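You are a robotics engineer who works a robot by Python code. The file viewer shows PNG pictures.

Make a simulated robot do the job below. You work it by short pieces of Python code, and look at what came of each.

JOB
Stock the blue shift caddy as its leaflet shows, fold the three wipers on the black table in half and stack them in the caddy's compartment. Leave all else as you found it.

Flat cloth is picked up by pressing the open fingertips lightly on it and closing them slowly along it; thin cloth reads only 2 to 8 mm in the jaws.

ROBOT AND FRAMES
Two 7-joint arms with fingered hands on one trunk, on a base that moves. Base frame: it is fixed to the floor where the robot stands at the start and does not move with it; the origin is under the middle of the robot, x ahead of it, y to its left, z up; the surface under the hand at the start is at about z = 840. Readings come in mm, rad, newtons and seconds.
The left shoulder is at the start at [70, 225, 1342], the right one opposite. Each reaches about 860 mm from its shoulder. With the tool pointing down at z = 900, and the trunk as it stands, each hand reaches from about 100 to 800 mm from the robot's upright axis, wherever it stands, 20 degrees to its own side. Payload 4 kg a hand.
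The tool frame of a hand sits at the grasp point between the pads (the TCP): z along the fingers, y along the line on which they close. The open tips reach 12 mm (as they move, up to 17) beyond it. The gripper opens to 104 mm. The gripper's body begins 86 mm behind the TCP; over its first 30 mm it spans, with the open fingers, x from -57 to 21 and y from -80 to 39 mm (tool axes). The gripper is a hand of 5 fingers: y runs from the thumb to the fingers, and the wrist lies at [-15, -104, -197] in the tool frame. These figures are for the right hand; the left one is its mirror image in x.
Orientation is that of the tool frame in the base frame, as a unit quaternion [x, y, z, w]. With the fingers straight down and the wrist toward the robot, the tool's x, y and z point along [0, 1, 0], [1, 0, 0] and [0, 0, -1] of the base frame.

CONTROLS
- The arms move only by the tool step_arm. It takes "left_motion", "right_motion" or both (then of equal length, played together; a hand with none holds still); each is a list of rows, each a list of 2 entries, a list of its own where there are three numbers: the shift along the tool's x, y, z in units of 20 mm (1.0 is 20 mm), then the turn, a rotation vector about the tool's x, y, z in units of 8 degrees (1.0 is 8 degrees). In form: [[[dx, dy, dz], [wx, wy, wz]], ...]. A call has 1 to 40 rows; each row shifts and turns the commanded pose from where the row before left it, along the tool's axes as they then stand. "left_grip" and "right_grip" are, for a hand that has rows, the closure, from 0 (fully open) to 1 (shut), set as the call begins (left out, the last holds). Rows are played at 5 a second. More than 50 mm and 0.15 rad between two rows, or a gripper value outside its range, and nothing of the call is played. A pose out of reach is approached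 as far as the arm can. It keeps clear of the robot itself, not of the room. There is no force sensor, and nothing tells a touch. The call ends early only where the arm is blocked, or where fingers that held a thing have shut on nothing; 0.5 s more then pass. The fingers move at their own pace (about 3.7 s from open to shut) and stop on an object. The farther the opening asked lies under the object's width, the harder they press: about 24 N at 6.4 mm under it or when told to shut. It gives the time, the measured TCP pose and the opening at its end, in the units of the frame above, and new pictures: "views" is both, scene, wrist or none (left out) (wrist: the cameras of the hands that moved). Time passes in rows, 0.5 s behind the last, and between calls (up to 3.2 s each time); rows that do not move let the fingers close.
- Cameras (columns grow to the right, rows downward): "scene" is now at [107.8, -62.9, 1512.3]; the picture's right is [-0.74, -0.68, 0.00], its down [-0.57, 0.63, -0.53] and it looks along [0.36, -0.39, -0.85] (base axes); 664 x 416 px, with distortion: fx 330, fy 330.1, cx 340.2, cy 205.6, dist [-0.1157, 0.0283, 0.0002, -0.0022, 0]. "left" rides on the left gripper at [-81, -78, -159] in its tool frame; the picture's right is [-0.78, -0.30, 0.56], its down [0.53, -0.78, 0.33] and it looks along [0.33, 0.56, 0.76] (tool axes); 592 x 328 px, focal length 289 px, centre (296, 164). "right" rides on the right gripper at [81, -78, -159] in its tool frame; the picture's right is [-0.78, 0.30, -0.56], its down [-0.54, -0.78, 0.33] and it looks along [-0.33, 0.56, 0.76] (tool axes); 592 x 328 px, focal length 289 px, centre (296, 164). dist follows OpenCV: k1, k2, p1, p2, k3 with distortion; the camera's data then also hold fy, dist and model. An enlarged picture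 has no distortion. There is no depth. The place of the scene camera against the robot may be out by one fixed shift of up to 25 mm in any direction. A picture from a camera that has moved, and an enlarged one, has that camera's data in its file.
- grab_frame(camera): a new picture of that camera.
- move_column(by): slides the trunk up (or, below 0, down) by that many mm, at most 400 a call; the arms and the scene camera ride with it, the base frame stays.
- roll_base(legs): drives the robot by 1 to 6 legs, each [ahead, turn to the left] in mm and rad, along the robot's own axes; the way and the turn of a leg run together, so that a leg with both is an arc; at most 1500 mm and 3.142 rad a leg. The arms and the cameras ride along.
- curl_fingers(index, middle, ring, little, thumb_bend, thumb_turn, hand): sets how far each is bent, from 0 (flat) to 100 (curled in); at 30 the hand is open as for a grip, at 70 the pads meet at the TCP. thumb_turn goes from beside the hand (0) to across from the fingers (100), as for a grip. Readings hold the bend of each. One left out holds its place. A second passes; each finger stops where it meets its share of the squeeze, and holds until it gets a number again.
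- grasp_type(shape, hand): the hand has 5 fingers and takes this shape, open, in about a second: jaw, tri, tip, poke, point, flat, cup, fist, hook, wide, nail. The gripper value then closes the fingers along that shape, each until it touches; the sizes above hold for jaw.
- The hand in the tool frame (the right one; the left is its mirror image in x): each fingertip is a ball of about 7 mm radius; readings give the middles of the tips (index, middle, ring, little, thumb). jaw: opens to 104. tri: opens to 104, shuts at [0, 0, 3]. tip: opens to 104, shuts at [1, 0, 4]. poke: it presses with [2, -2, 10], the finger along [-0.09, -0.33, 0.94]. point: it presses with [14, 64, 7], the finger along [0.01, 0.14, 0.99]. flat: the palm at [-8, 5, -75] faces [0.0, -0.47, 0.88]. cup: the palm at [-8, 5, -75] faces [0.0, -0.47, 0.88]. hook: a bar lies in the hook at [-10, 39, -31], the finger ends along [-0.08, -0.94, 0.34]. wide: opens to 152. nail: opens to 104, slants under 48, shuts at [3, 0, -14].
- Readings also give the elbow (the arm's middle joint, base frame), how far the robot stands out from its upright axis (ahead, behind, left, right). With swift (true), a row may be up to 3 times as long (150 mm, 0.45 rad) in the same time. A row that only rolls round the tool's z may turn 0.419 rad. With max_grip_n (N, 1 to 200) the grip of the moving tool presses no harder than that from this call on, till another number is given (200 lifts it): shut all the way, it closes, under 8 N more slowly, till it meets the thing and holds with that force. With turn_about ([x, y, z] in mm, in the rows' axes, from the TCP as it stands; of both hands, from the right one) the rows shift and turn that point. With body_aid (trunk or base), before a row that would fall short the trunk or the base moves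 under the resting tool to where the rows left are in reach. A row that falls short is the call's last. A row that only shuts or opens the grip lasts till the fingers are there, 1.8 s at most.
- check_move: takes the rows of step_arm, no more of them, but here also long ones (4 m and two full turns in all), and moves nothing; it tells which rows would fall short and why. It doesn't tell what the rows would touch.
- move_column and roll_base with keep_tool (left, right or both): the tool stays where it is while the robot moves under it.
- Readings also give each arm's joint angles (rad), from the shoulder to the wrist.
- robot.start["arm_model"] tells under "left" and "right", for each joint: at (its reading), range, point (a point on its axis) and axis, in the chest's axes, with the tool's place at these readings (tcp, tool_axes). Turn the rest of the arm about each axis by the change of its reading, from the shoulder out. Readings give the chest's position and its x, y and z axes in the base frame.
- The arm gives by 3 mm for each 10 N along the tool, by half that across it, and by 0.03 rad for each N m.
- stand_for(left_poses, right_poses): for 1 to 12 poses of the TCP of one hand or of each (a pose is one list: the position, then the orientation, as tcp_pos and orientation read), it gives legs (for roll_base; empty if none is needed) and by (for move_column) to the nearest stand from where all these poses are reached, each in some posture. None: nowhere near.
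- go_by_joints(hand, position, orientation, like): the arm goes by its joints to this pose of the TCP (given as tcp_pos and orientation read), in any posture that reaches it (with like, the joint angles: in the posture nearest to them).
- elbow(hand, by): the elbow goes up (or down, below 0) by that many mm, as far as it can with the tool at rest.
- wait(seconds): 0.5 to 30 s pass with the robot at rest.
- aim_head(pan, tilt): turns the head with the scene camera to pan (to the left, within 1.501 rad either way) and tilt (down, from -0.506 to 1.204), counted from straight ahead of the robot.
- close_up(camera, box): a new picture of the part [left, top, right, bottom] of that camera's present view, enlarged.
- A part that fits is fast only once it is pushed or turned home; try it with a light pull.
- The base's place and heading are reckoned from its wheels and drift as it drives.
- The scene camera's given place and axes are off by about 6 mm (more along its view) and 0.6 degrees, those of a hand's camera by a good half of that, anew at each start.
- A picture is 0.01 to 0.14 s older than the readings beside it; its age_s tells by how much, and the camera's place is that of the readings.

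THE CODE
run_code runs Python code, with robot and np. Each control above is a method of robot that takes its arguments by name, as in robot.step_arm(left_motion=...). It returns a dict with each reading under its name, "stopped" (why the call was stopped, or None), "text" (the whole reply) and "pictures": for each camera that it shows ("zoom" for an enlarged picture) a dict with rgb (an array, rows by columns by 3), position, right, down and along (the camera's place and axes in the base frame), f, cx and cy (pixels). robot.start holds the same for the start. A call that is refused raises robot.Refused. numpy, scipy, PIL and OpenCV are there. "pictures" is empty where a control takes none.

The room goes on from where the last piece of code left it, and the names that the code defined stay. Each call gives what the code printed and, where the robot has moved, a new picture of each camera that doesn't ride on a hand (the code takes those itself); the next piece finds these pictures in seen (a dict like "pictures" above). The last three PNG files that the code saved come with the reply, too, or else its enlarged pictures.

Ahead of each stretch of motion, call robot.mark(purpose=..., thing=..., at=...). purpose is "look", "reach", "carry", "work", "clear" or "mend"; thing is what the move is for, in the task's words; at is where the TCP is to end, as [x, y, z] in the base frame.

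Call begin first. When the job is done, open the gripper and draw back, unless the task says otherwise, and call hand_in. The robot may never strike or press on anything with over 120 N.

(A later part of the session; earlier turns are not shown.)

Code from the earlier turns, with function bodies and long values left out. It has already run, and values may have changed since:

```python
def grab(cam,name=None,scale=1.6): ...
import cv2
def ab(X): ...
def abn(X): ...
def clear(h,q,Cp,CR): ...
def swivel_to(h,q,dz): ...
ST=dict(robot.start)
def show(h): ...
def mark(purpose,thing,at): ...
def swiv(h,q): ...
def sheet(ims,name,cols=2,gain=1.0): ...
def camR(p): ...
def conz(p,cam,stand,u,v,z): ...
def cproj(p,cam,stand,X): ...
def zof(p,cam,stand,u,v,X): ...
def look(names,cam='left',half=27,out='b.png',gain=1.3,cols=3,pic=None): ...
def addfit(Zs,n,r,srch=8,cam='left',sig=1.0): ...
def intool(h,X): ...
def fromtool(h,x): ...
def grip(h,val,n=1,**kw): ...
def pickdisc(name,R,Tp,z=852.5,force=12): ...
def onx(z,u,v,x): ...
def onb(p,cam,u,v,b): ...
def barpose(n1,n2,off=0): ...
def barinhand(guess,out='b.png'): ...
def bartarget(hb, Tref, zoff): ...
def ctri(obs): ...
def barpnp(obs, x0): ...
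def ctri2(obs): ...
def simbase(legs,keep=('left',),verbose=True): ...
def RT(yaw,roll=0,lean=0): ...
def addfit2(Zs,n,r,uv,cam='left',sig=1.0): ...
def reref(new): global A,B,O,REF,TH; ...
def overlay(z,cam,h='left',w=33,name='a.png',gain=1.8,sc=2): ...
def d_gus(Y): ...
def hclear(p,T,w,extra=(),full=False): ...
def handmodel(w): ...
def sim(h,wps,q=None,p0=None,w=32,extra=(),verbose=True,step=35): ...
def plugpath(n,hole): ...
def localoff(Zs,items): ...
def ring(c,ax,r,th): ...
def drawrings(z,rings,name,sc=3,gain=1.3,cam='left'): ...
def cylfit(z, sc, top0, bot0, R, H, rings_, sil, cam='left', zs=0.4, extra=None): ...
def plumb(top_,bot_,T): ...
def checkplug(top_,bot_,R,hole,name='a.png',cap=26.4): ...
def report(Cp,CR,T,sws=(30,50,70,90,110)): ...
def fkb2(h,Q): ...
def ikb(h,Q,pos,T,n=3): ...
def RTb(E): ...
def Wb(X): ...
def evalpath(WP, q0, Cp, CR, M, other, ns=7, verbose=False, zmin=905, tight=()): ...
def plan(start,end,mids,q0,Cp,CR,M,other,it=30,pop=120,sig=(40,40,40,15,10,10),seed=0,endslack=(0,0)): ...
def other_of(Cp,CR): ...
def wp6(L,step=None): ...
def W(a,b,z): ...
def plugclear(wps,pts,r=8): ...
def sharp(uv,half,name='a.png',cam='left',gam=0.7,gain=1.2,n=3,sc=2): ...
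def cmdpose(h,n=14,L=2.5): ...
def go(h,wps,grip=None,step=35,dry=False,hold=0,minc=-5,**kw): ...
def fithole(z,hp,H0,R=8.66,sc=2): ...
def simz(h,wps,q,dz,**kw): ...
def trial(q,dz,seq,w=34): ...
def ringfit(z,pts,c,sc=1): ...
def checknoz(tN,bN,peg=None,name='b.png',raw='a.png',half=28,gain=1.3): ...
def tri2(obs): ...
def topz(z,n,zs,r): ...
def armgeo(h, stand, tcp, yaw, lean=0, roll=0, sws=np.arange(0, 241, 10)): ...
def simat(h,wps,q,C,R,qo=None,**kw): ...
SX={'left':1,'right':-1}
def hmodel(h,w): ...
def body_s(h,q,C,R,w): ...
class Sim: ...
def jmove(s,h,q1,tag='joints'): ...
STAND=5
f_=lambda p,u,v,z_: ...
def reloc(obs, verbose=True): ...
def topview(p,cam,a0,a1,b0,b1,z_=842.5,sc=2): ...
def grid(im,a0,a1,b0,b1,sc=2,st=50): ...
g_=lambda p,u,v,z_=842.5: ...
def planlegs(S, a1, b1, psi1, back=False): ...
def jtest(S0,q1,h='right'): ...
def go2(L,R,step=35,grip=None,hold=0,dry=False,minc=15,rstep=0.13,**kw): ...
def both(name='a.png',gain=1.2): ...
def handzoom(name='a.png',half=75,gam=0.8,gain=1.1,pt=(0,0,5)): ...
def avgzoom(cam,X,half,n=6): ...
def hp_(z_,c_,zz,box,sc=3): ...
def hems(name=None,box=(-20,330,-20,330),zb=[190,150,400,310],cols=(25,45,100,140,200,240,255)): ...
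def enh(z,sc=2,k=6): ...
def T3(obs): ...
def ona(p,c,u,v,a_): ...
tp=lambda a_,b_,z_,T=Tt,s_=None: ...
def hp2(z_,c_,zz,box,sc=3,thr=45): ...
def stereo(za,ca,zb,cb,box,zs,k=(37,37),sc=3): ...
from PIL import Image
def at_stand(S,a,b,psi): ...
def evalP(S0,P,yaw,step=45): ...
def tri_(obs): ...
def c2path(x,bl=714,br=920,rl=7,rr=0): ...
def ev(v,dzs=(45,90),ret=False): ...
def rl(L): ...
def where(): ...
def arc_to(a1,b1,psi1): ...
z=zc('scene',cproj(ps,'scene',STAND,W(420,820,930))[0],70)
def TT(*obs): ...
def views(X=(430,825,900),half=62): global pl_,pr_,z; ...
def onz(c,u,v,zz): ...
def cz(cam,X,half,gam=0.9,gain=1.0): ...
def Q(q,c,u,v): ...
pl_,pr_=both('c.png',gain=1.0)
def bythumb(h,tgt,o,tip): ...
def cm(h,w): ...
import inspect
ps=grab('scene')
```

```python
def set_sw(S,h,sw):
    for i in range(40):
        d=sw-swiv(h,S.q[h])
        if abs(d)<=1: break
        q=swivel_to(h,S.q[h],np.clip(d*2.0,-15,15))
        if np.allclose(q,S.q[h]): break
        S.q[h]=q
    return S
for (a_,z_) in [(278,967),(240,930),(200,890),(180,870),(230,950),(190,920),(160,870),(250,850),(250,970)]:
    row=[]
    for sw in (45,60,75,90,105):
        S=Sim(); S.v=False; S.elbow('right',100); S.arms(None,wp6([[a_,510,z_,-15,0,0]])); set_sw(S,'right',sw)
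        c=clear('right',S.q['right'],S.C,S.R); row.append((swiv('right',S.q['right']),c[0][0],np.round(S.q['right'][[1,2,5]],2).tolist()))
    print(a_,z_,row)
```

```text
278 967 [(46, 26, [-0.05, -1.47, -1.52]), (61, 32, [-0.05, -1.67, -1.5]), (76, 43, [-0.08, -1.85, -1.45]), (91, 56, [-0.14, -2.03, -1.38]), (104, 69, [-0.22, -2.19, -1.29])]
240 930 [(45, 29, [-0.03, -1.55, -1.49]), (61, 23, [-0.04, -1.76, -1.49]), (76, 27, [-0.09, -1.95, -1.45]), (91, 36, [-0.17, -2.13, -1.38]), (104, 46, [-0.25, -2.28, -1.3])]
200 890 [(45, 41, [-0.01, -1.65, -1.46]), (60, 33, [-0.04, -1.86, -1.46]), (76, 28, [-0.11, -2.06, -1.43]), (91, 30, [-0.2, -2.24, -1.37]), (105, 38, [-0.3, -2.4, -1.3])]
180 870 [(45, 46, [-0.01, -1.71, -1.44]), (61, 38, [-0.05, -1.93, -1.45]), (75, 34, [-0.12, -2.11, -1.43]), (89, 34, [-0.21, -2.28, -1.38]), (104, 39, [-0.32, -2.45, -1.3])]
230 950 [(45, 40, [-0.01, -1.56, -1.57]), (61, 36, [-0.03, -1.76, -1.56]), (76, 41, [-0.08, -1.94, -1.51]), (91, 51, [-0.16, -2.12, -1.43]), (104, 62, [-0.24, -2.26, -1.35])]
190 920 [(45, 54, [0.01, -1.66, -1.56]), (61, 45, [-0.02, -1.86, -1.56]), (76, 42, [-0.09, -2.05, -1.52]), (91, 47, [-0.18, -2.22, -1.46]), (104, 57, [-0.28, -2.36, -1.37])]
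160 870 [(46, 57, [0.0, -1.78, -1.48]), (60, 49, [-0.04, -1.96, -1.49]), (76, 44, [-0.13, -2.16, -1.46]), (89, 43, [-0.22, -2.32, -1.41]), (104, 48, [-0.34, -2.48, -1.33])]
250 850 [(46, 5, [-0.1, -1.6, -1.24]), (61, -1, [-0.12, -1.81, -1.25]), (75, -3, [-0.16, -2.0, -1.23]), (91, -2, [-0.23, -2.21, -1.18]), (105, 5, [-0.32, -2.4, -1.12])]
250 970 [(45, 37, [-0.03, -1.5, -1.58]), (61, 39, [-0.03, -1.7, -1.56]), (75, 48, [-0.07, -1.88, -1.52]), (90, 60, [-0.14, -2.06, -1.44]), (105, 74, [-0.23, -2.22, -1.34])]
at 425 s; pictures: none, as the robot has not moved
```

```python
print(ST['trunk travel left (down, up)'])
for dzc in (0,60):
  for (a_,b_,yaw) in [(222,513,-10),(205,513,-10),(190,513,-10),(222,483,-10),(205,483,-10),(205,513,0),(205,513,-20)]:
    row=[]
    for sw in (45,60,75,90):
        S=Sim(); S.v=False; S.C=S.C+[0,0,dzc]; S.arms(None,wp6([[a_,b_,850,yaw,0,0]])); set_sw(S,'right',sw)
        c=clear('right',S.q['right'],S.C,S.R); row.append((swiv('right',S.q['right']),c[0][0],np.round(S.q['right'][[1,3]],2).tolist()))
    print(dzc,a_,b_,yaw,row, 'err %.0f'%S.log[-1][2])
for dzc in (0,):
  for a_ in (160,145,130):
    S=Sim(); S.arms(wp6([[a_,312,868,-10,4,0]]),wp6([[a_,510,868,-18,0,0]]))
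```

```text
[-934.0, 6.0]
0 222 513 -10 [(44, 15, [-0.03, 1.24]), (59, 10, [-0.05, 1.24]), (74, 6, [-0.1, 1.24]), (89, 5, [-0.18, 1.24])] err 0
0 205 513 -10 [(44, 24, [-0.01, 1.29]), (60, 18, [-0.04, 1.29]), (75, 15, [-0.1, 1.29]), (90, 13, [-0.18, 1.29])] err 0
0 190 513 -10 [(45, 32, [0.0, 1.33]), (60, 26, [-0.03, 1.33]), (74, 23, [-0.09, 1.33]), (89, 21, [-0.18, 1.33])] err 0
0 222 483 -10 [(44, 27, [-0.12, 1.15]), (60, 20, [-0.15, 1.15]), (74, 17, [-0.19, 1.15]), (89, 17, [-0.27, 1.15])] err 0
0 205 483 -10 [(45, 34, [-0.1, 1.2]), (60, 27, [-0.13, 1.2]), (75, 24, [-0.19, 1.2]), (89, 24, [-0.27, 1.2])] err 0
0 205 513 0 [(46, 18, [0.04, 1.34]), (60, 12, [0.02, 1.34]), (75, 8, [-0.04, 1.34]), (89, 7, [-0.12, 1.34])] err 0
0 205 513 -20 [(44, 29, [-0.07, 1.23]), (60, 22, [-0.1, 1.23]), (75, 19, [-0.15, 1.23]), (90, 20, [-0.24, 1.23])] err 0
60 222 513 -10 [(46, 29, [-0.12, 0.94]), (59, 25, [-0.14, 0.94]), (74, 24, [-0.19, 0.94]), (91, 25, [-0.26, 0.94])] err 0
60 205 513 -10 [(45, 37, [-0.1, 1.0]), (60, 33, [-0.12, 1.0]), (74, 31, [-0.17, 1.0]), (90, 32, [-0.25, 1.0])] err 0
60 190 513 -10 [(44, 46, [-0.08, 1.04]), (60, 41, [-0.11, 1.04]), (75, 39, [-0.17, 1.04]), (90, 39, [-0.25, 1.04])] err 0
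60 222 483 -10 [(48, 46, [-0.22, 0.82]), (61, 43, [-0.25, 0.82]), (75, 41, [-0.29, 0.82]), (89, 43, [-0.35, 0.82])] err 0
60 205 483 -10 [(49, 52, [-0.2, 0.89]), (59, 49, [-0.22, 0.89]), (74, 47, [-0.27, 0.89]), (89, 49, [-0.34, 0.89])] err 0
60 205 513 0 [(44, 28, [-0.04, 1.05]), (60, 25, [-0.06, 1.05]), (76, 22, [-0.12, 1.05]), (91, 22, [-0.2, 1.05])] err 0
60 205 513 -20 [(44, 47, [-0.16, 0.93]), (61, 42, [-0.19, 0.93]), (76, 40, [-0.24, 0.93]), (90, 41, [-0.31, 0.93])] err 0
arms0 | stand [-169.0, 541.0, 1439.0] -13 err 0
    l [160, 312, 868] y-10 leaf/wall/oth/body/lim/sv/q6 [239, 283, 8, 82, 47, 26, 89] sw 132 [0.21, 1.16, -1.53, 1.93, -0.56, -0.81, 2.03]
    r [160, 510, 868] y-18 leaf/wall/oth/body/lim/sv/q6 [29, 271, 8, 44, 34, 48, 17] sw 51 [0.58, -0.03, -1.84, 1.41, -0.04, -1.51, 1.92]
arms0 | stand [-169.0, 541.0, 1439.0] -13 err 0
    l [145, 312, 868] y-10 leaf/wall/oth/body/lim/sv/q6 [239, 283, 8, 70, 47, 26, 86] sw 137 [0.19, 1.16, -1.54, 1.94, -0.6, -0.84, 2.06]
    r [145, 510, 868] y-18 leaf/wall/oth/body/lim/sv/q6 [31, 270, 8, 29, 34, 48, 15] sw 50 [0.56, -0.02, -1.86, 1.44, -0.06, -1.54, 1.94]
arms0 | stand [-169.0, 541.0, 1439.0] -13 err 0
    l [130, 312, 868] y-10 leaf/wall/oth/body/lim/sv/q6 [240, 283, 8, 60, 46, 26, 83] sw 142 [0.16, 1.16, -1.55, 1.96, -0.64, -0.87, 2.08]
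    r [130, 510, 868] y-18 leaf/wall/oth/body/lim/sv/q6 [32, 268, 8, 15, 34, 48, 13] sw 48 [0.54, -0.01, -1.88, 1.47, -0.07, -1.57, 1.96]
at 425 s; pictures: none, as the robot has not moved
```

```python
mark('mend','orange wiper',W(142,490,868))
L=wp6([[228,303,950,-10,5,1],[180,296,921,-10,5,0],[138,292,892,-10,5,0]],step=14)
R=wp6([[230,501,950,-20,-1,0],[181,494,921,-20,-1,0],[138,490,892,-20,-1,0]],step=14)
r=go2(L,R,minc=20)
show('right')
views((230,390,850),half=130)
```

```text
14 rows; predicted {'left': ([244, 285, 12, 83, 42, 26, 88], 147, [0.18, 1.27, -1.56, 2.02, -0.65, -0.82, 2.12]), 'right': ([35, 275, 12, 17, 33, 49, 7], 47, [0.56, -0.06, -1.85, 1.48, -0.05, -1.63, 1.96])} err 0
left [136.6, 291.4, 891.5] w 0.0 sw 148 [0.22, 1.27, -1.61, 2.02, -0.65, -0.82, 2.13] meas-cmd [-1.1, 1.0, -0.5] [[-6.9, 4.4, 5.0], [12.0, 0.1, 5.0], [28.2, -0.5, -0.4], [42.5, 2.4, -11.8], [-0.2, -7.0, 4.2]]
right [136.2, 490.8, 892.3] w 0.0 sw 31 [0.37, -0.03, -1.64, 1.49, -0.26, -1.6, 1.75] meas-cmd [-2.0, -0.2, 0.3] [[5.4, 2.3, 4.5], [-11.7, 0.7, 4.4], [-27.9, -0.3, -0.5], [-42.6, 1.8, -12.4], [-0.7, -10.9, 3.5]]
right abz [136.2 490.8 892.3] yaw -19.8 tilt 0.8 w 0.0 q [0.37, -0.03, -1.64, 1.49, -0.26, -1.6, 1.75] ((82, 'palm'), (278, 'upper'), array([ -30.,  774., 1131.])) chest z 1438.5
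at 428 s; pictures: scene, c.png, b.png
```

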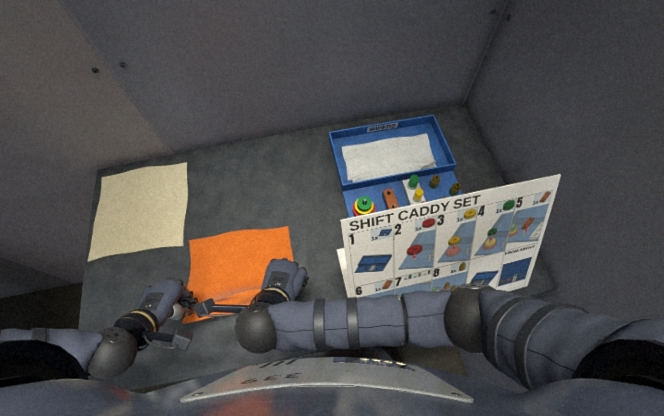

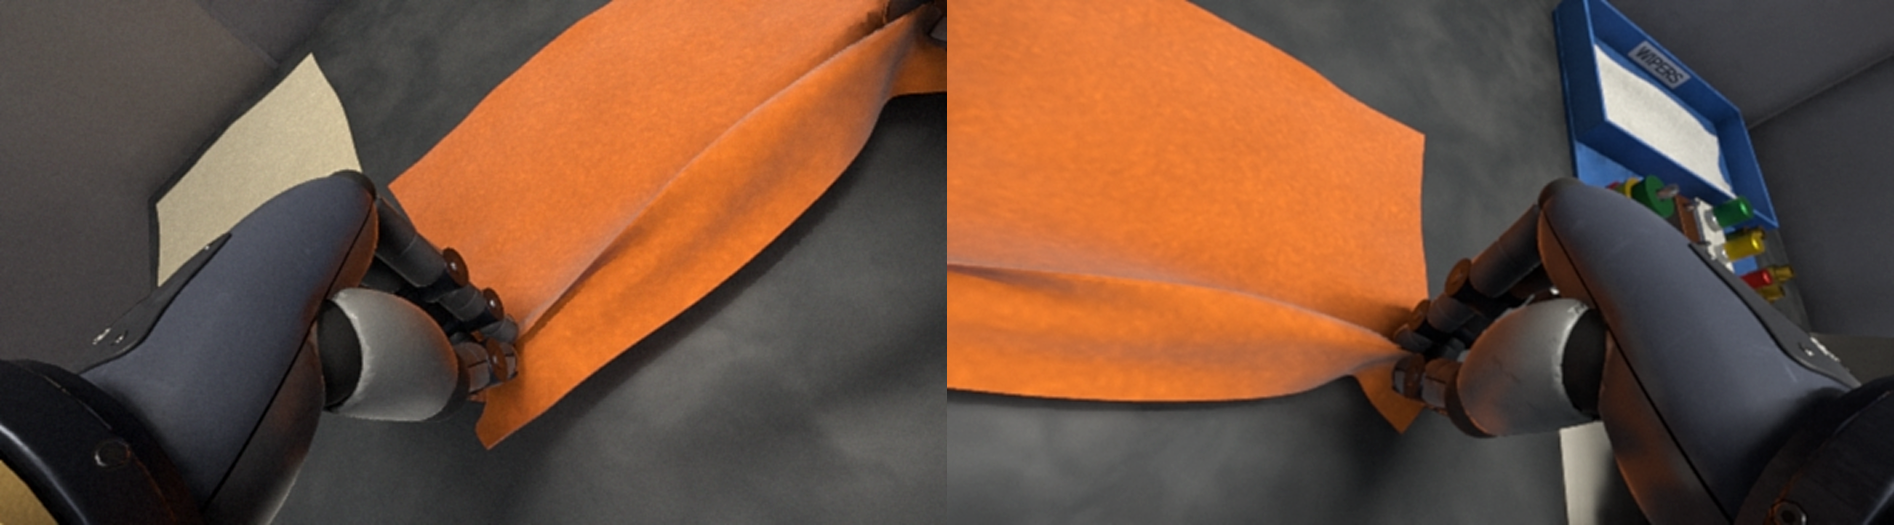

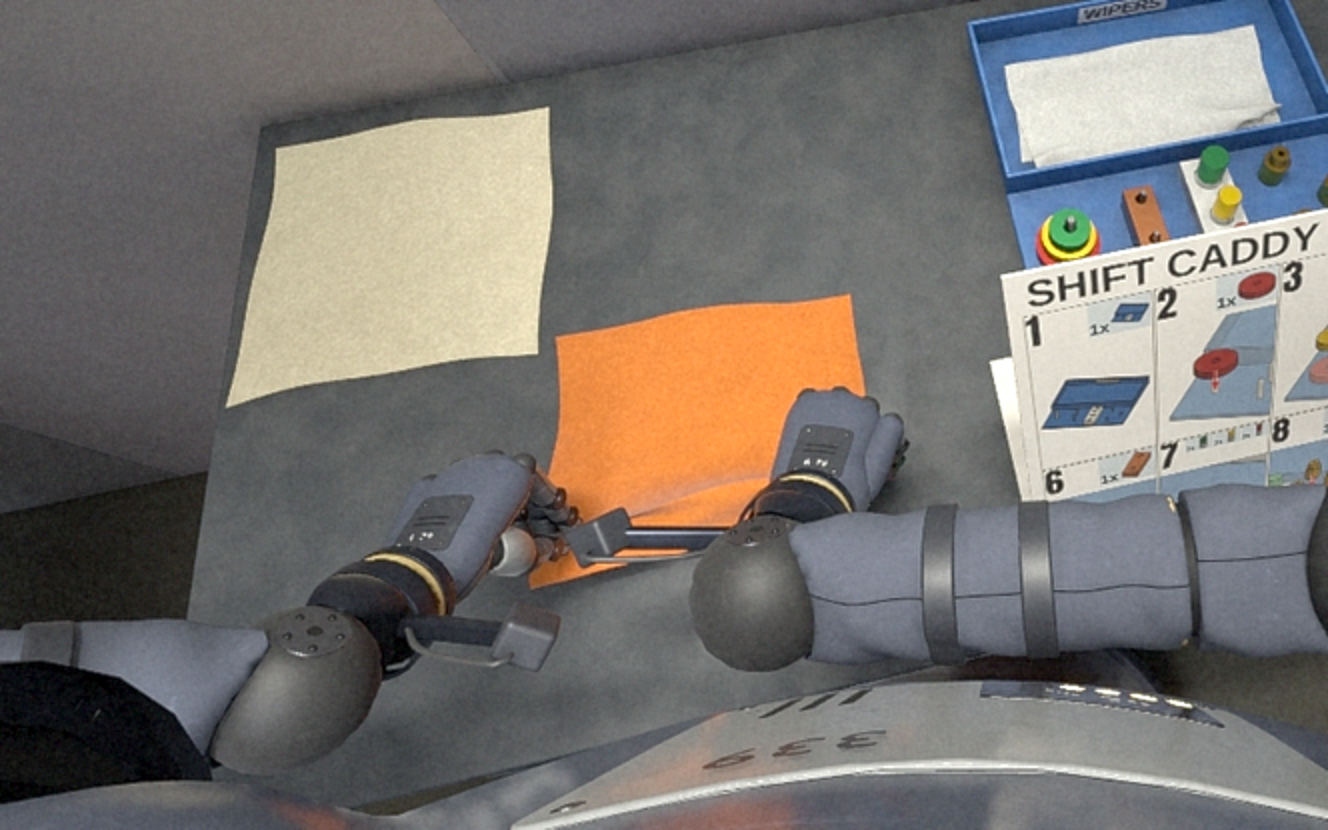

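```python
ps=grab('scene')
q,im=cz('scene',(420,825,853),55,gam=1.3,gain=1.0)
Image.fromarray(im).resize((1328,830),Image.BICUBIC).save('a.png')
tv=topview(q,'scene',340,540,660,1000,z_=853,sc=4)
Image.fromarray(tv).save('b.png')
print('orange far corners',onz('s',556,337,842.5),onz('s',850,294,842.5))
```

```text
orange far corners [313.2, 271.7, 842.5] [296.9, 520.2, 842.5]
at 428 s; pictures: a.png, b.png
```

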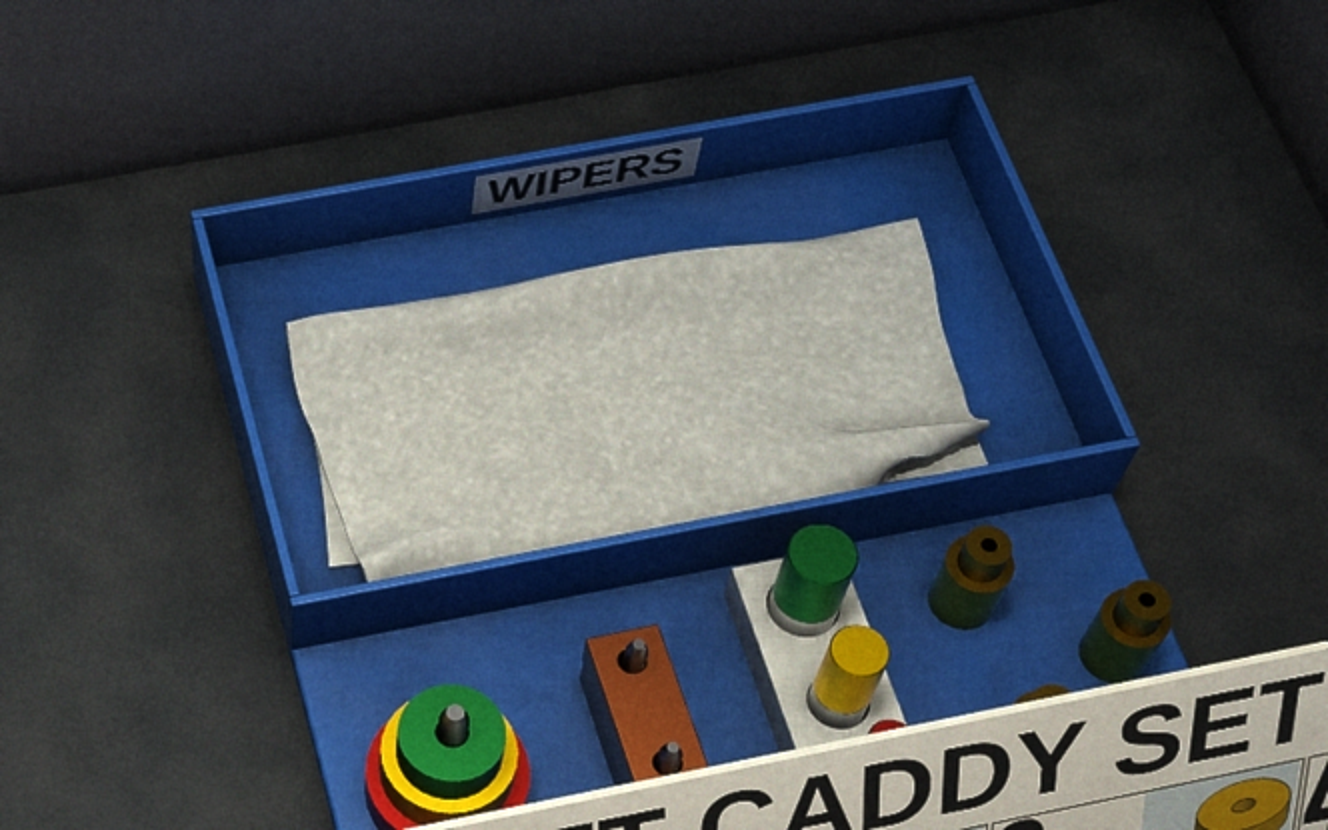

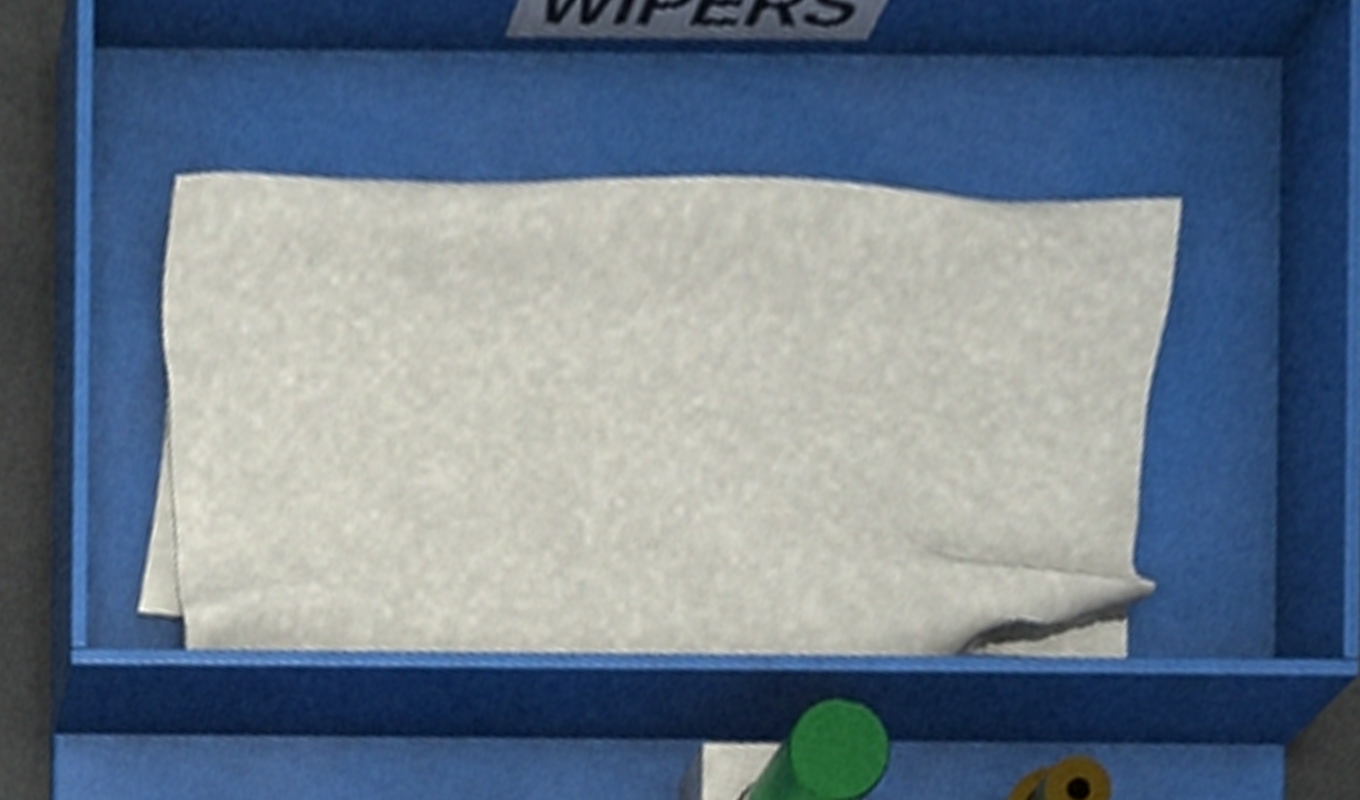

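```python
S=Sim(); S.w={h:50 for h in SX}
S.arms(wp6([[139,292,864,-10,4,0],[142,292,885,-10,4,0]]),wp6([[139,490,864,-19,-1,0],[142,490,885,-19,-1,0]]))
S.w['left']=104
S.arms(wp6([[260,330,940,-12,3,2],[400,520,985,-18,2,4],[431,715,935,-20,2,4],[431,734,863,-20,2,4]]),wp6([[150,494,880,-15,0,0],[160,494,872,-15,0,0],[170,494,866,-15,0,0],[172,494,862,-15,0,0]]))
```

```text
arms0 | stand [-170.0, 541.0, 1438.0] -13 err 0
    l [139, 292, 864] y-10 leaf/wall/oth/body/lim/sv/q6 [264, 395, 10, 81, 54, 29, 88] sw 147 [0.21, 1.2, -1.61, 1.92, -0.67, -0.82, 2.15]
    r [139, 490, 864] y-19 leaf/wall/oth/body/lim/sv/q6 [84, 284, 10, 9, 36, 48, 15] sw 31 [0.36, -0.04, -1.65, 1.38, -0.28, -1.5, 1.79]
arms1 | stand [-170.0, 541.0, 1438.0] -13 err 0
    l [142, 292, 885] y-10 leaf/wall/oth/body/lim/sv/q6 [265, 392, 10, 82, 52, 30, 87] sw 146 [0.23, 1.25, -1.61, 1.99, -0.63, -0.83, 2.11]
    r [142, 490, 885] y-19 leaf/wall/oth/body/lim/sv/q6 [85, 284, 10, 11, 37, 49, 14] sw 31 [0.38, -0.03, -1.64, 1.46, -0.26, -1.56, 1.76]
arms0 | stand [-170.0, 541.0, 1438.0] -13 err 0
    l [260, 330, 940] y-12 leaf/wall/oth/body/lim/sv/q6 [218, 262, -10, 90, 48, 29, 88] sw 113 [0.53, 1.24, -1.54, 2.02, -0.18, -0.76, 1.73]
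    r [150, 494, 880] y-15 leaf/wall/oth/body/lim/sv/q6 [79, 280, -10, 15, 37, 51, 15] sw 34 [0.4, -0.02, -1.65, 1.45, -0.24, -1.51, 1.7]
arms1 | stand [-170.0, 541.0, 1438.0] -13 err 0
    l [400, 520, 985] y-18 leaf/wall/oth/body/lim/sv/q6 [112, 120, 53, 165, 50, 30, 78] sw 84 [0.9, 0.71, -1.52, 1.7, 0.29, -0.92, 1.32]
    r [160, 494, 872] y-15 leaf/wall/oth/body/lim/sv/q6 [71, 281, 53, 23, 37, 49, 19] sw 35 [0.41, -0.03, -1.64, 1.4, -0.23, -1.47, 1.7]
arms2 | stand [-170.0, 541.0, 1438.0] -13 err 0
    l [431, 715, 935] y-20 leaf/wall/oth/body/lim/sv/q6 [95, 88, 130, 186, 47, 30, 76] sw 72 [0.93, 0.07, -1.53, 0.96, 0.32, -0.81, 1.26]
    r [170, 494, 866] y-15 leaf/wall/oth/body/lim/sv/q6 [64, 284, 130, 27, 36, 48, 23] sw 36 [0.42, -0.04, -1.64, 1.35, -0.22, -1.44, 1.7]
arms3 | stand [-170.0, 541.0, 1438.0] -13 err 0
    l [431, 734, 863] y-20 leaf/wall/oth/body/lim/sv/q6 [46, 88, 84, 153, 18, 9, 94] sw 70 [0.85, -0.22, -1.55, 0.35, 0.3, -0.48, 1.22]
    r [172, 494, 862] y-15 leaf/wall/oth/body/lim/sv/q6 [62, 284, 84, 30, 35, 47, 27] sw 36 [0.42, -0.05, -1.64, 1.33, -0.22, -1.42, 1.71]
at 428 s; pictures: none, as the robot has not moved
```

```python
for o in [(-20,2,4),(-20,2,8),(-20,6,8),(-28,2,8),(-28,8,8),(-20,2,12)]:
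    S=Sim(); S.v=False; S.w={'left':104,'right':50}
    S.arms(None,wp6([[172,494,862,-15,0,0]]))
    S.arms(wp6([[200,290,940,-12,3,2],[400,520,985,-18,2,4],[431,715,935,-20,2,4]]),None)
    out=[]
    for t in [(376,714,856),(392,706,856)]:
        p,T=bythumb('left',t,o,[0,-60,2]); S.arms([(p,T)],None)
        tips=np.array([[-6,59,3],[11,59,4],[28,60,0],[43,57,-19]]); Y=abn(p+tips@T.T)
        out.append((ab(p).round().tolist(),round(S.q['left'][3],2),round(S.q['left'][1],2),round(S.log[-1][2]),S.log[-1][0][:3].round().tolist()))
    print(o,out,'\n    fingers',Y.round().tolist())
```

```text
(-20, 2, 4) [([432.0, 734.0, 862.0], np.float64(0.31), np.float64(-0.24), 0, [44.0, 87.0, 82.0]), ([448.0, 726.0, 862.0], np.float64(0.08), np.float64(-0.33), 3, [44.0, 73.0, 84.0])] 
    fingers [[502.0, 752.0, 864.0], [507.0, 736.0, 862.0], [514.0, 721.0, 865.0], [515.0, 704.0, 884.0]]
(-20, 2, 8) [([432.0, 734.0, 866.0], np.float64(0.47), np.float64(-0.16), 0, [46.0, 89.0, 78.0]), ([448.0, 726.0, 866.0], np.float64(0.36), np.float64(-0.2), 0, [52.0, 74.0, 83.0])] 
    fingers [[501.0, 752.0, 872.0], [507.0, 736.0, 870.0], [513.0, 720.0, 874.0], [513.0, 704.0, 892.0]]
(-20, 6, 8) [([432.0, 734.0, 866.0], np.float64(0.52), np.float64(-0.12), 0, [55.0, 88.0, 80.0]), ([448.0, 726.0, 866.0], np.float64(0.41), np.float64(-0.15), 0, [64.0, 73.0, 85.0])] 
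    fingers [[501.0, 752.0, 872.0], [507.0, 736.0, 869.0], [513.0, 720.0, 872.0], [514.0, 703.0, 889.0]]
(-28, 2, 8) [([428.0, 742.0, 866.0], np.float64(0.48), np.float64(-0.15), 0, [54.0, 89.0, 83.0]), ([444.0, 734.0, 866.0], np.float64(0.35), np.float64(-0.18), 0, [60.0, 75.0, 87.0])] 
    fingers [[493.0, 767.0, 872.0], [502.0, 752.0, 870.0], [510.0, 737.0, 874.0], [512.0, 721.0, 892.0]]
(-28, 8, 8) [([428.0, 742.0, 866.0], np.float64(0.49), np.float64(-0.11), 0, [68.0, 88.0, 86.0]), ([444.0, 734.0, 866.0], np.float64(0.36), np.float64(-0.15), 0, [74.0, 73.0, 92.0])] 
    fingers [[493.0, 767.0, 872.0], [502.0, 752.0, 869.0], [510.0, 737.0, 871.0], [514.0, 719.0, 887.0]]
(-20, 2, 12) [([431.0, 734.0, 870.0], np.float64(0.57), np.float64(-0.12), 0, [43.0, 89.0, 72.0]), ([447.0, 726.0, 870.0], np.float64(0.49), np.float64(-0.13), 0, [53.0, 76.0, 78.0])] 
    fingers [[500.0, 752.0, 880.0], [506.0, 736.0, 878.0], [512.0, 720.0, 882.0], [511.0, 703.0, 899.0]]
at 428 s; pictures: none, as the robot has not moved
```

```python
r=go2(wp6([[141,291,864,-10,4,0]],step=10),wp6([[141,491,864,-19,-1,0]],step=10),minc=20)
mark('clear','orange wiper',W(146,492,890))
L=wp6([[141,291,864.5,-10,4,0],[141,291,865,-10,4,0],[141,291,865.5,-10,4,0],[141,291,866,-10,4,0],[141,291,868,-10,4,0]])+wp6([[148,286,895,-10,4,0]],step=9)
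R=wp6([[141,491,864.5,-19,-1,0],[141,491,865,-19,-1,0],[141,491,865.5,-19,-1,0],[141,491,866,-19,-1,0],[141,491,868,-19,-1,0]])+wp6([[148,493,890,-17,0,0]],step=9)
r=go2(L,R,grip=1-50/104,minc=20)
views((190,390,850),half=110)
```

```text
3 rows; predicted {'left': ([265, 405, 11, 83, 55, 29, 88], 147, [0.22, 1.2, -1.61, 1.92, -0.66, -0.81, 2.15]), 'right': ([83, 284, 11, 10, 36, 48, 15], 31, [0.36, -0.04, -1.65, 1.38, -0.27, -1.5, 1.78])} err 0
left [139.5, 290.7, 864.0] w 0.0 sw 147 [0.21, 1.2, -1.6, 1.92, -0.67, -0.81, 2.15] meas-cmd [-1.3, 0.8, 0.0] [[-6.9, 4.4, 5.0], [12.0, 0.1, 5.0], [28.2, -0.5, -0.4], [42.5, 2.4, -11.8], [-0.2, -7.0, 4.2]]
right [139.8, 491.2, 864.9] w 0.0 sw 28 [0.32, -0.04, -1.6, 1.39, -0.32, -1.5, 1.74] meas-cmd [-1.1, 0.2, 0.9] [[5.4, 2.3, 4.5], [-11.7, 0.7, 4.4], [-27.9, -0.3, -0.5], [-42.6, 1.8, -12.4], [-0.7, -10.9, 3.5]]
9 rows; predicted {'left': ([265, 386, 11, 83, 49, 29, 88], 145, [0.24, 1.28, -1.6, 2.02, -0.62, -0.81, 2.1]), 'right': ([84, 284, 11, 1, 36, 48, 15], 29, [0.36, -0.02, -1.59, 1.47, -0.29, -1.55, 1.67])} err 0
left [147.0, 284.5, 894.6] w 49.8 sw 146 [0.23, 1.29, -1.59, 2.02, -0.62, -0.8, 2.11] meas-cmd [-0.4, 1.7, -0.4] [[-6.4, 32.3, 4.6], [11.5, 32.6, 4.5], [27.9, 32.2, -0.1], [43.0, 32.9, -12.3], [-0.1, -33.1, 3.1]]
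right [147.3, 493.5, 890.2] w 47.7 sw 29 [0.35, -0.02, -1.59, 1.48, -0.29, -1.55, 1.66] meas-cmd [-0.9, -0.2, 0.2] [[5.7, 31.5, 4.3], [-10.9, 31.7, 3.9], [-27.3, 33.1, 0.0], [-41.9, 34.0, -11.5], [-0.4, -33.7, 2.8]]
at 432 s; pictures: scene, c.png, b.png
```

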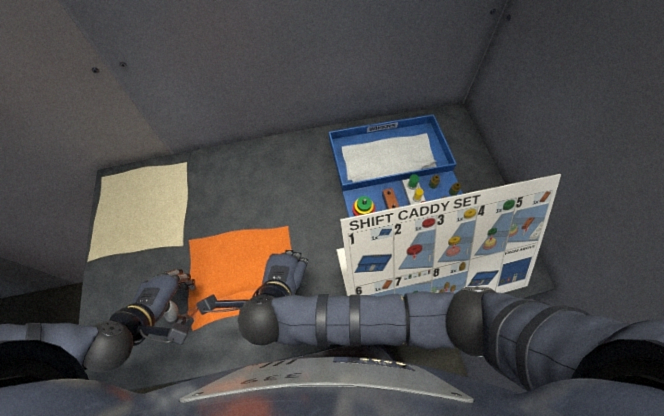

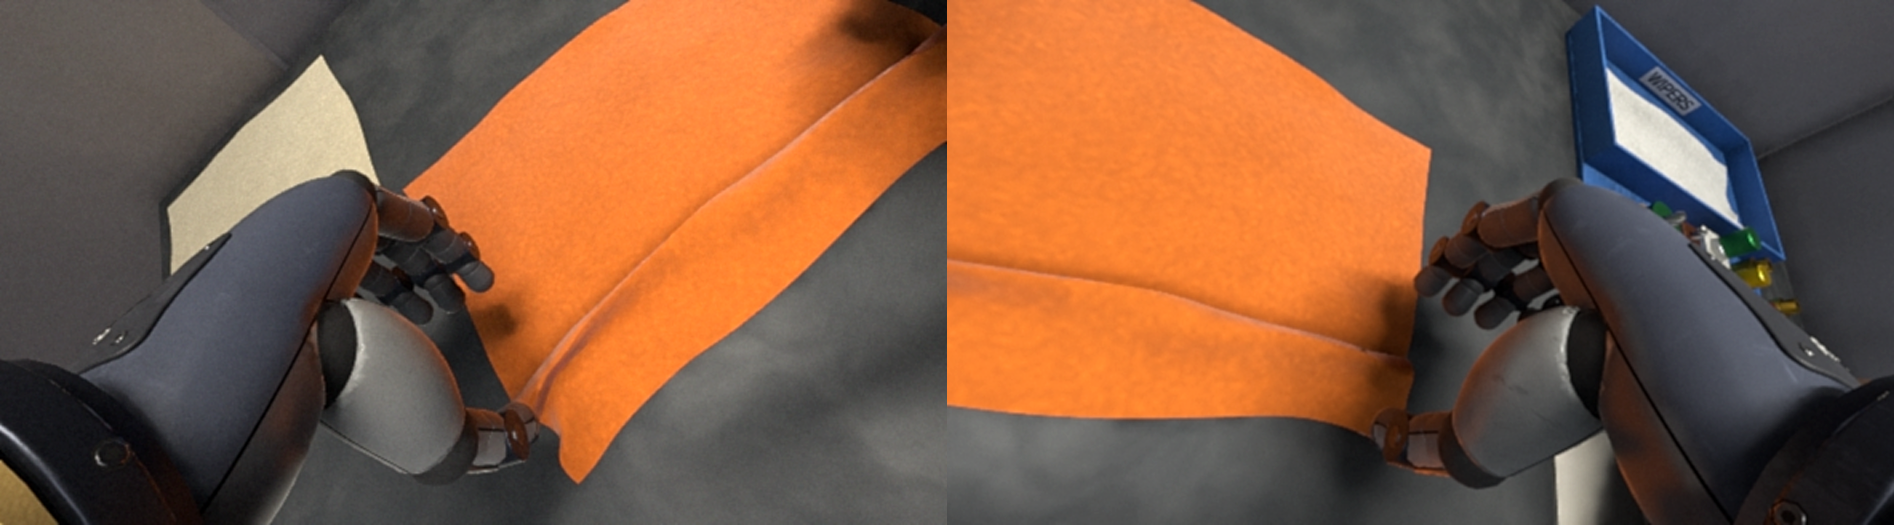

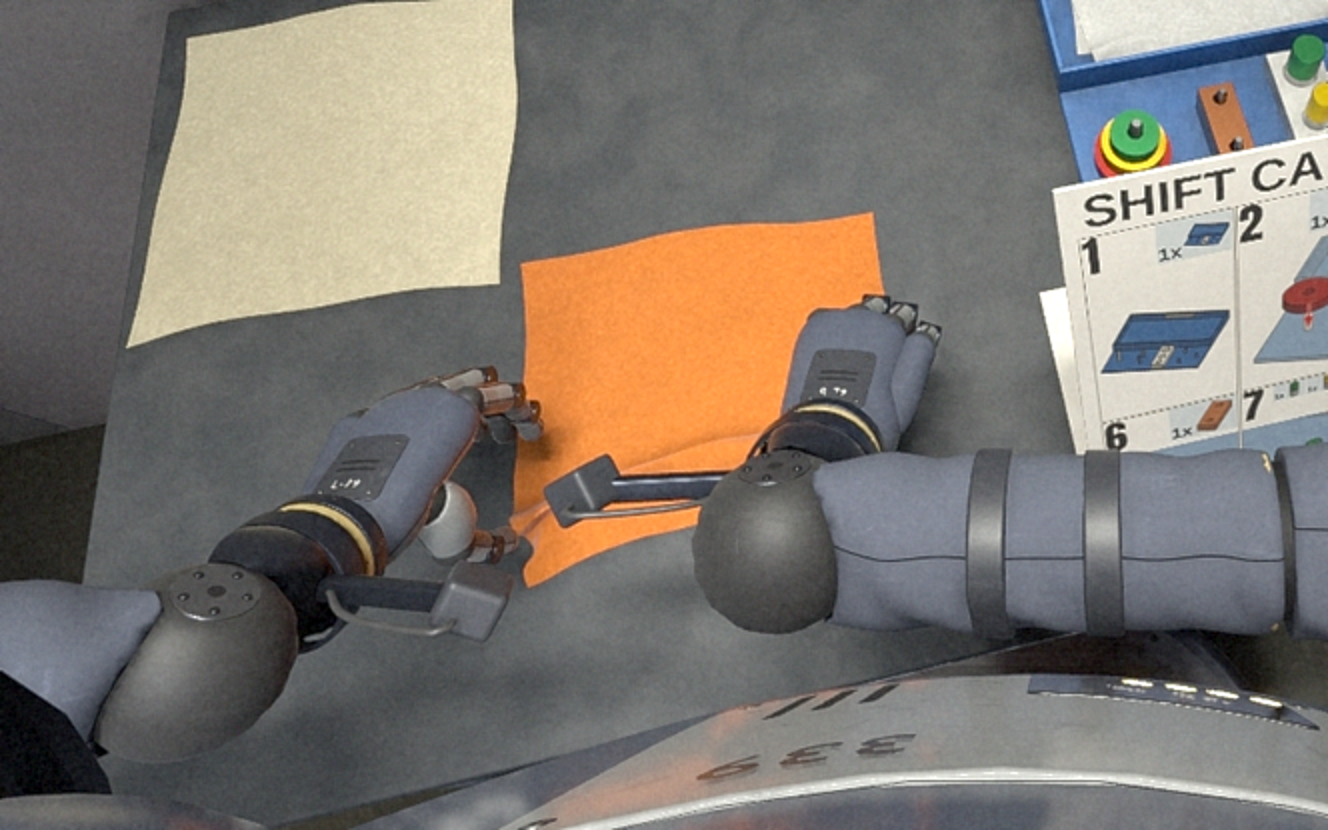

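```python
print('FL',onz('s',521,264,842.5),'FR',onz('s',873,212,842.5),TT(('s',873,212),('r',1430,149)))
print('NL',TT(('s',528,587),('l',579,483)),onz('s',528,587,842.5))
print('ridge left end',onz('s',511,520,852),'ridge right end',onz('r',1410,357,850),onz('r',1413,373,846))
ps=grab('scene')
a0,a1,b0,b1=40,340,230,560
ims=[grid(topview(z,'scene',a0,a1,b0,b1,sc=2),a0,a1,b0,b1),grid(topview(pl_,'left',a0,a1,b0,b1,sc=2),a0,a1,b0,b1),grid(topview(pr_,'right',a0,a1,b0,b1,sc=2),a0,a1,b0,b1)]
sheet(ims,'a.png',cols=3)
```

```text
FL [312.8, 271.7, 842.5] FR [296.8, 520.8, 842.5] ([296.9, 520.7, 842.7], [0.2, 0.2])
NL ([91.6, 277.5, 854.7], [0.8, 0.8]) [93.2, 272.4, 842.5]
ridge left end [134.1, 266.5, 852.0] ridge right end [155.1, 513.4, 850.0] [148.4, 518.5, 846.0]
at 432 s; pictures: a.png
```

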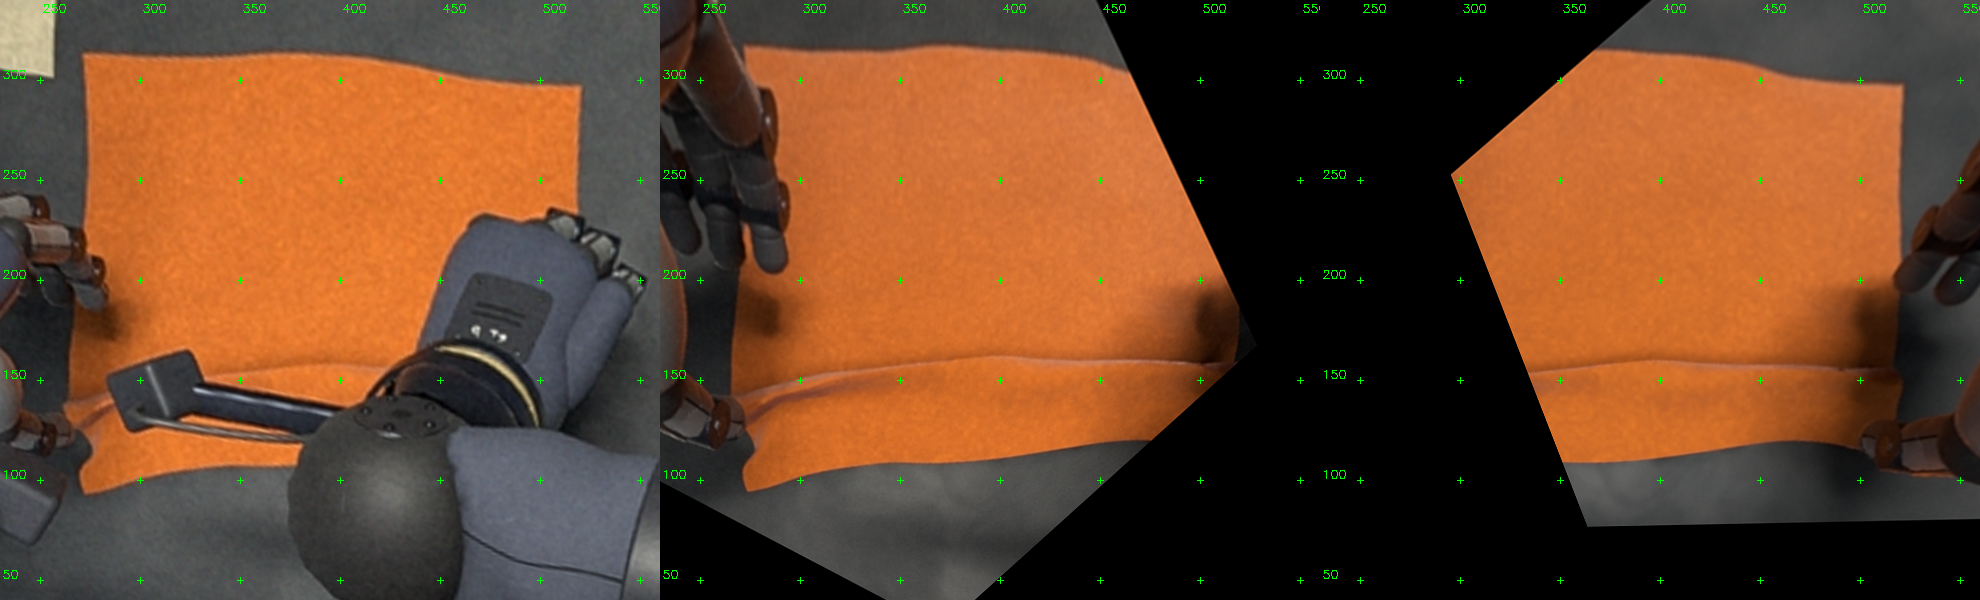

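```python
q1,i1=cz('right',(140,505,845),45,gam=0.8,gain=1.15)
q2,i2=cz('left',(140,490,845),45,gam=0.8,gain=1.15)
q3,i3=cz('left',(130,280,848),50,gam=0.8,gain=1.15)
sheet([cv2.resize(i,None,fx=1.6,fy=1.6,interpolation=cv2.INTER_CUBIC) for i in (i1,i2,i3)],'a.png',cols=2)
print(i1.shape)
for (u,v) in [(530,250),(500,330)]: print(ab(conz(q1,'right',STAND,u/1.6,v/1.6,843)))
```

```text
(328, 592, 3)
[143.6 515.  843. ]
[132.2 511.3 843. ]
at 432 s; pictures: a.png
```

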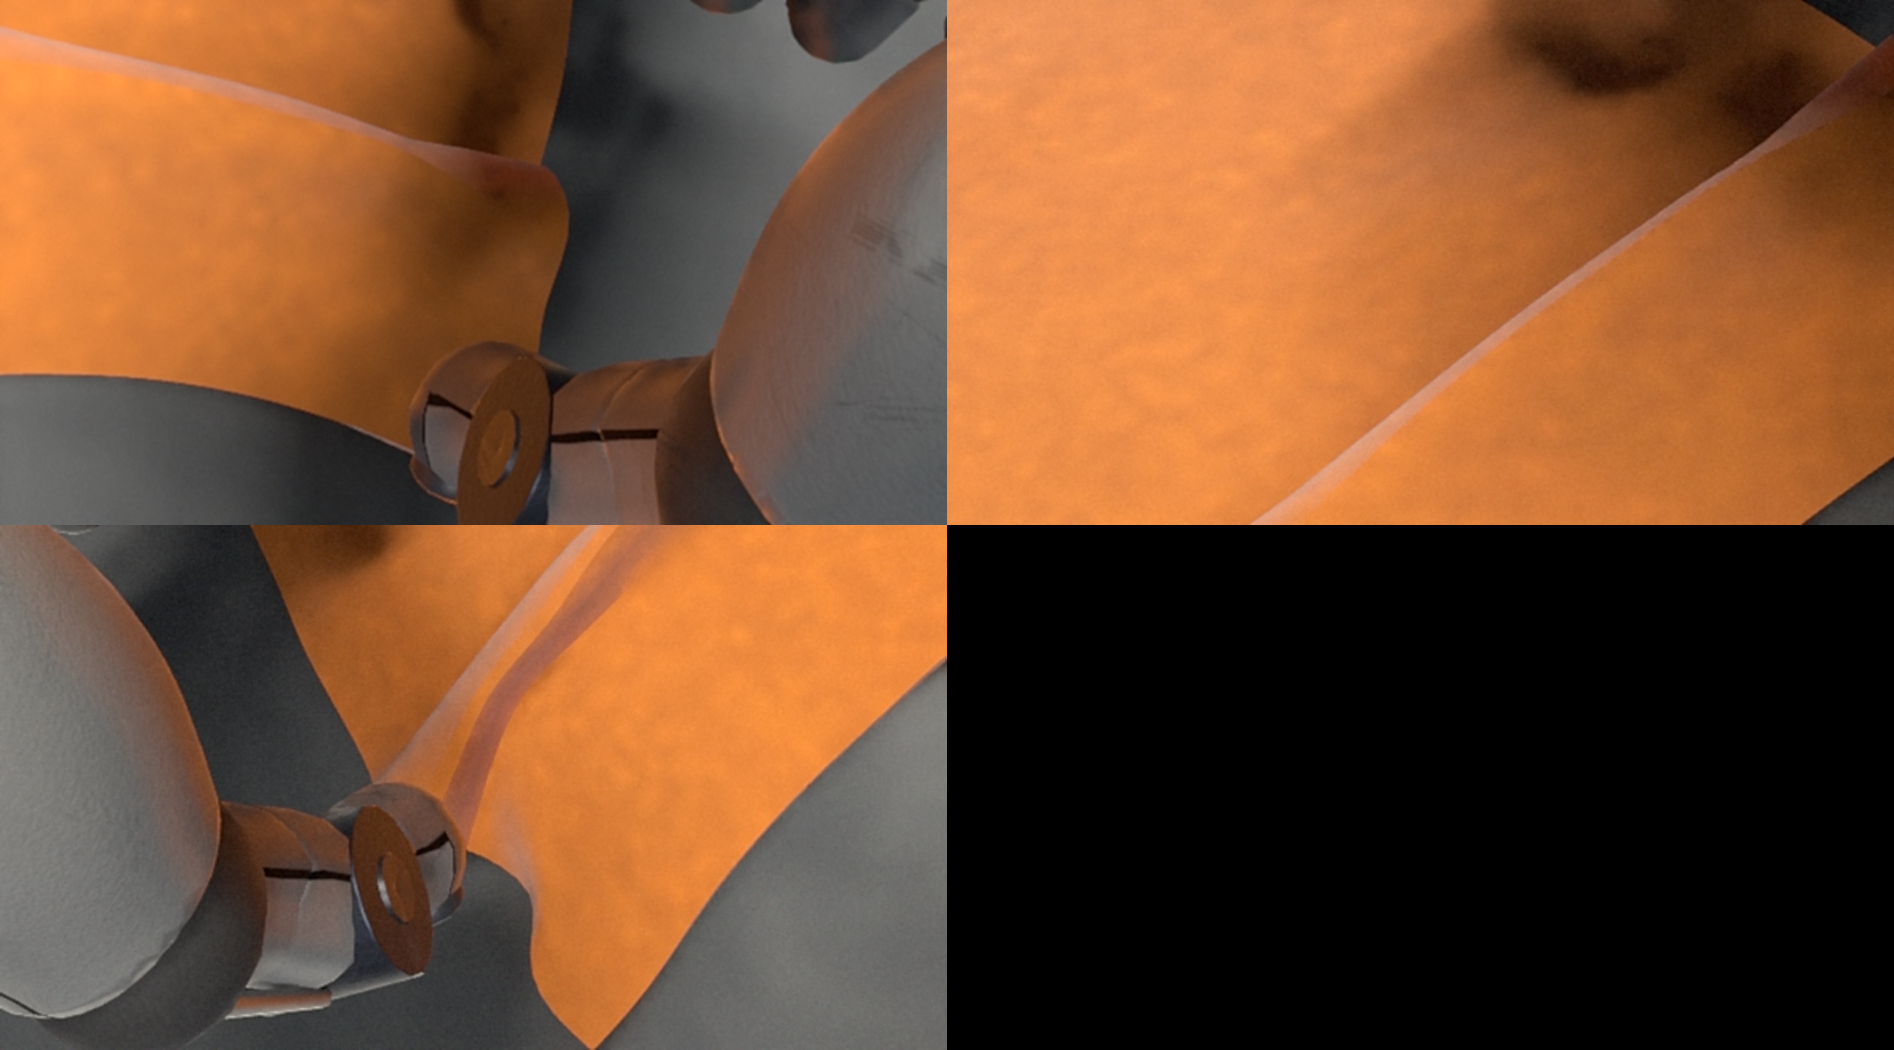

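```python
pL,TL=bythumb('left',(378,714,893),(-24,5,8),[0,-54,2.5])
L=wp6([[190,272,925,-11,4,1],[300,330,965,-14,4,4],[400,530,985,-20,5,7],[428,700,935,-24,5,8]])+[(pL,TL)]
R=wp6([[148,496,886,-15,0,0],[147,498,882,-12,0,0],[146,500,878,-9,0,0],[146,500,874,-7,0,0],[146,500,872,-7,0,0]])
S=Sim(); S.w={'left':92,'right':50}; S.arms(L,R)
S.arms(None,wp6([[146,500,850,-7,0,0],[198,500,850,-10,0,0]]))
```

```text
arms0 | stand [-169.0, 541.0, 1438.0] -13 err 0
    l [190, 272, 925] y-11 leaf/wall/oth/body/lim/sv/q6 [278, 334, 17, 104, 46, 25, 93] sw 138 [0.32, 1.38, -1.55, 2.05, -0.52, -0.7, 2.03]
    r [148, 496, 886] y-15 leaf/wall/oth/body/lim/sv/q6 [81, 279, 17, 11, 39, 51, 16] sw 30 [0.36, -0.0, -1.6, 1.48, -0.29, -1.52, 1.65]
arms1 | stand [-169.0, 541.0, 1438.0] -13 err 0
    l [300, 330, 965] y-14 leaf/wall/oth/body/lim/sv/q6 [228, 226, 32, 135, 46, 25, 101] sw 110 [0.6, 1.27, -1.5, 2.0, -0.07, -0.66, 1.63]
    r [147, 498, 882] y-12 leaf/wall/oth/body/lim/sv/q6 [79, 272, 32, 12, 40, 52, 19] sw 31 [0.37, 0.02, -1.61, 1.49, -0.28, -1.48, 1.62]
arms2 | stand [-169.0, 541.0, 1438.0] -13 err 0
    l [400, 530, 985] y-20 leaf/wall/oth/body/lim/sv/q6 [111, 125, 96, 196, 52, 27, 87] sw 83 [0.87, 0.73, -1.5, 1.7, 0.22, -0.83, 1.35]
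    r [146, 500, 878] y-9 leaf/wall/oth/body/lim/sv/q6 [76, 264, 96, 15, 42, 52, 22] sw 33 [0.38, 0.04, -1.63, 1.5, -0.27, -1.44, 1.6]
arms3 | stand [-169.0, 541.0, 1438.0] -13 err 0
    l [428, 700, 935] y-24 leaf/wall/oth/body/lim/sv/q6 [96, 96, 148, 190, 59, 31, 86] sw 73 [0.9, 0.19, -1.53, 1.09, 0.22, -0.72, 1.3]
    r [146, 500, 874] y-7 leaf/wall/oth/body/lim/sv/q6 [76, 261, 148, 19, 44, 53, 26] sw 34 [0.39, 0.05, -1.64, 1.5, -0.27, -1.41, 1.59]
arms4 | stand [-169.0, 541.0, 1438.0] -13 err 0
    l [427, 735, 903] y-24 leaf/wall/oth/body/lim/sv/q6 [75, 96, 121, 168, 41, 25, 101] sw 71 [0.87, 0.01, -1.53, 0.81, 0.18, -0.61, 1.32]
    r [146, 500, 872] y-7 leaf/wall/oth/body/lim/sv/q6 [76, 261, 121, 20, 45, 52, 29] sw 34 [0.39, 0.04, -1.64, 1.49, -0.27, -1.41, 1.59]
arms0 | stand [-169.0, 541.0, 1438.0] -13 err 0
    l [427, 735, 903] y-24 leaf/wall/oth/body/lim/sv/q6 [75, 97, 128, 168, 41, 25, 109] sw 71 [0.87, 0.01, -1.53, 0.81, 0.18, -0.61, 1.32]
    r [146, 500, 850] y-7 leaf/wall/oth/body/lim/sv/q6 [69, 264, 128, 16, 43, 50, 32] sw 34 [0.37, 0.03, -1.65, 1.41, -0.28, -1.34, 1.62]
arms1 | stand [-169.0, 541.0, 1438.0] -13 err 0
    l [427, 735, 903] y-24 leaf/wall/oth/body/lim/sv/q6 [75, 97, 94, 168, 41, 25, 109] sw 71 [0.87, 0.01, -1.53, 0.81, 0.18, -0.61, 1.32]
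    r [198, 500, 850] y-10 leaf/wall/oth/body/lim/sv/q6 [41, 273, 94, 23, 36, 46, 37] sw 37 [0.43, -0.04, -1.58, 1.27, -0.22, -1.29, 1.6]
at 432 s; pictures: none, as the robot has not moved
```

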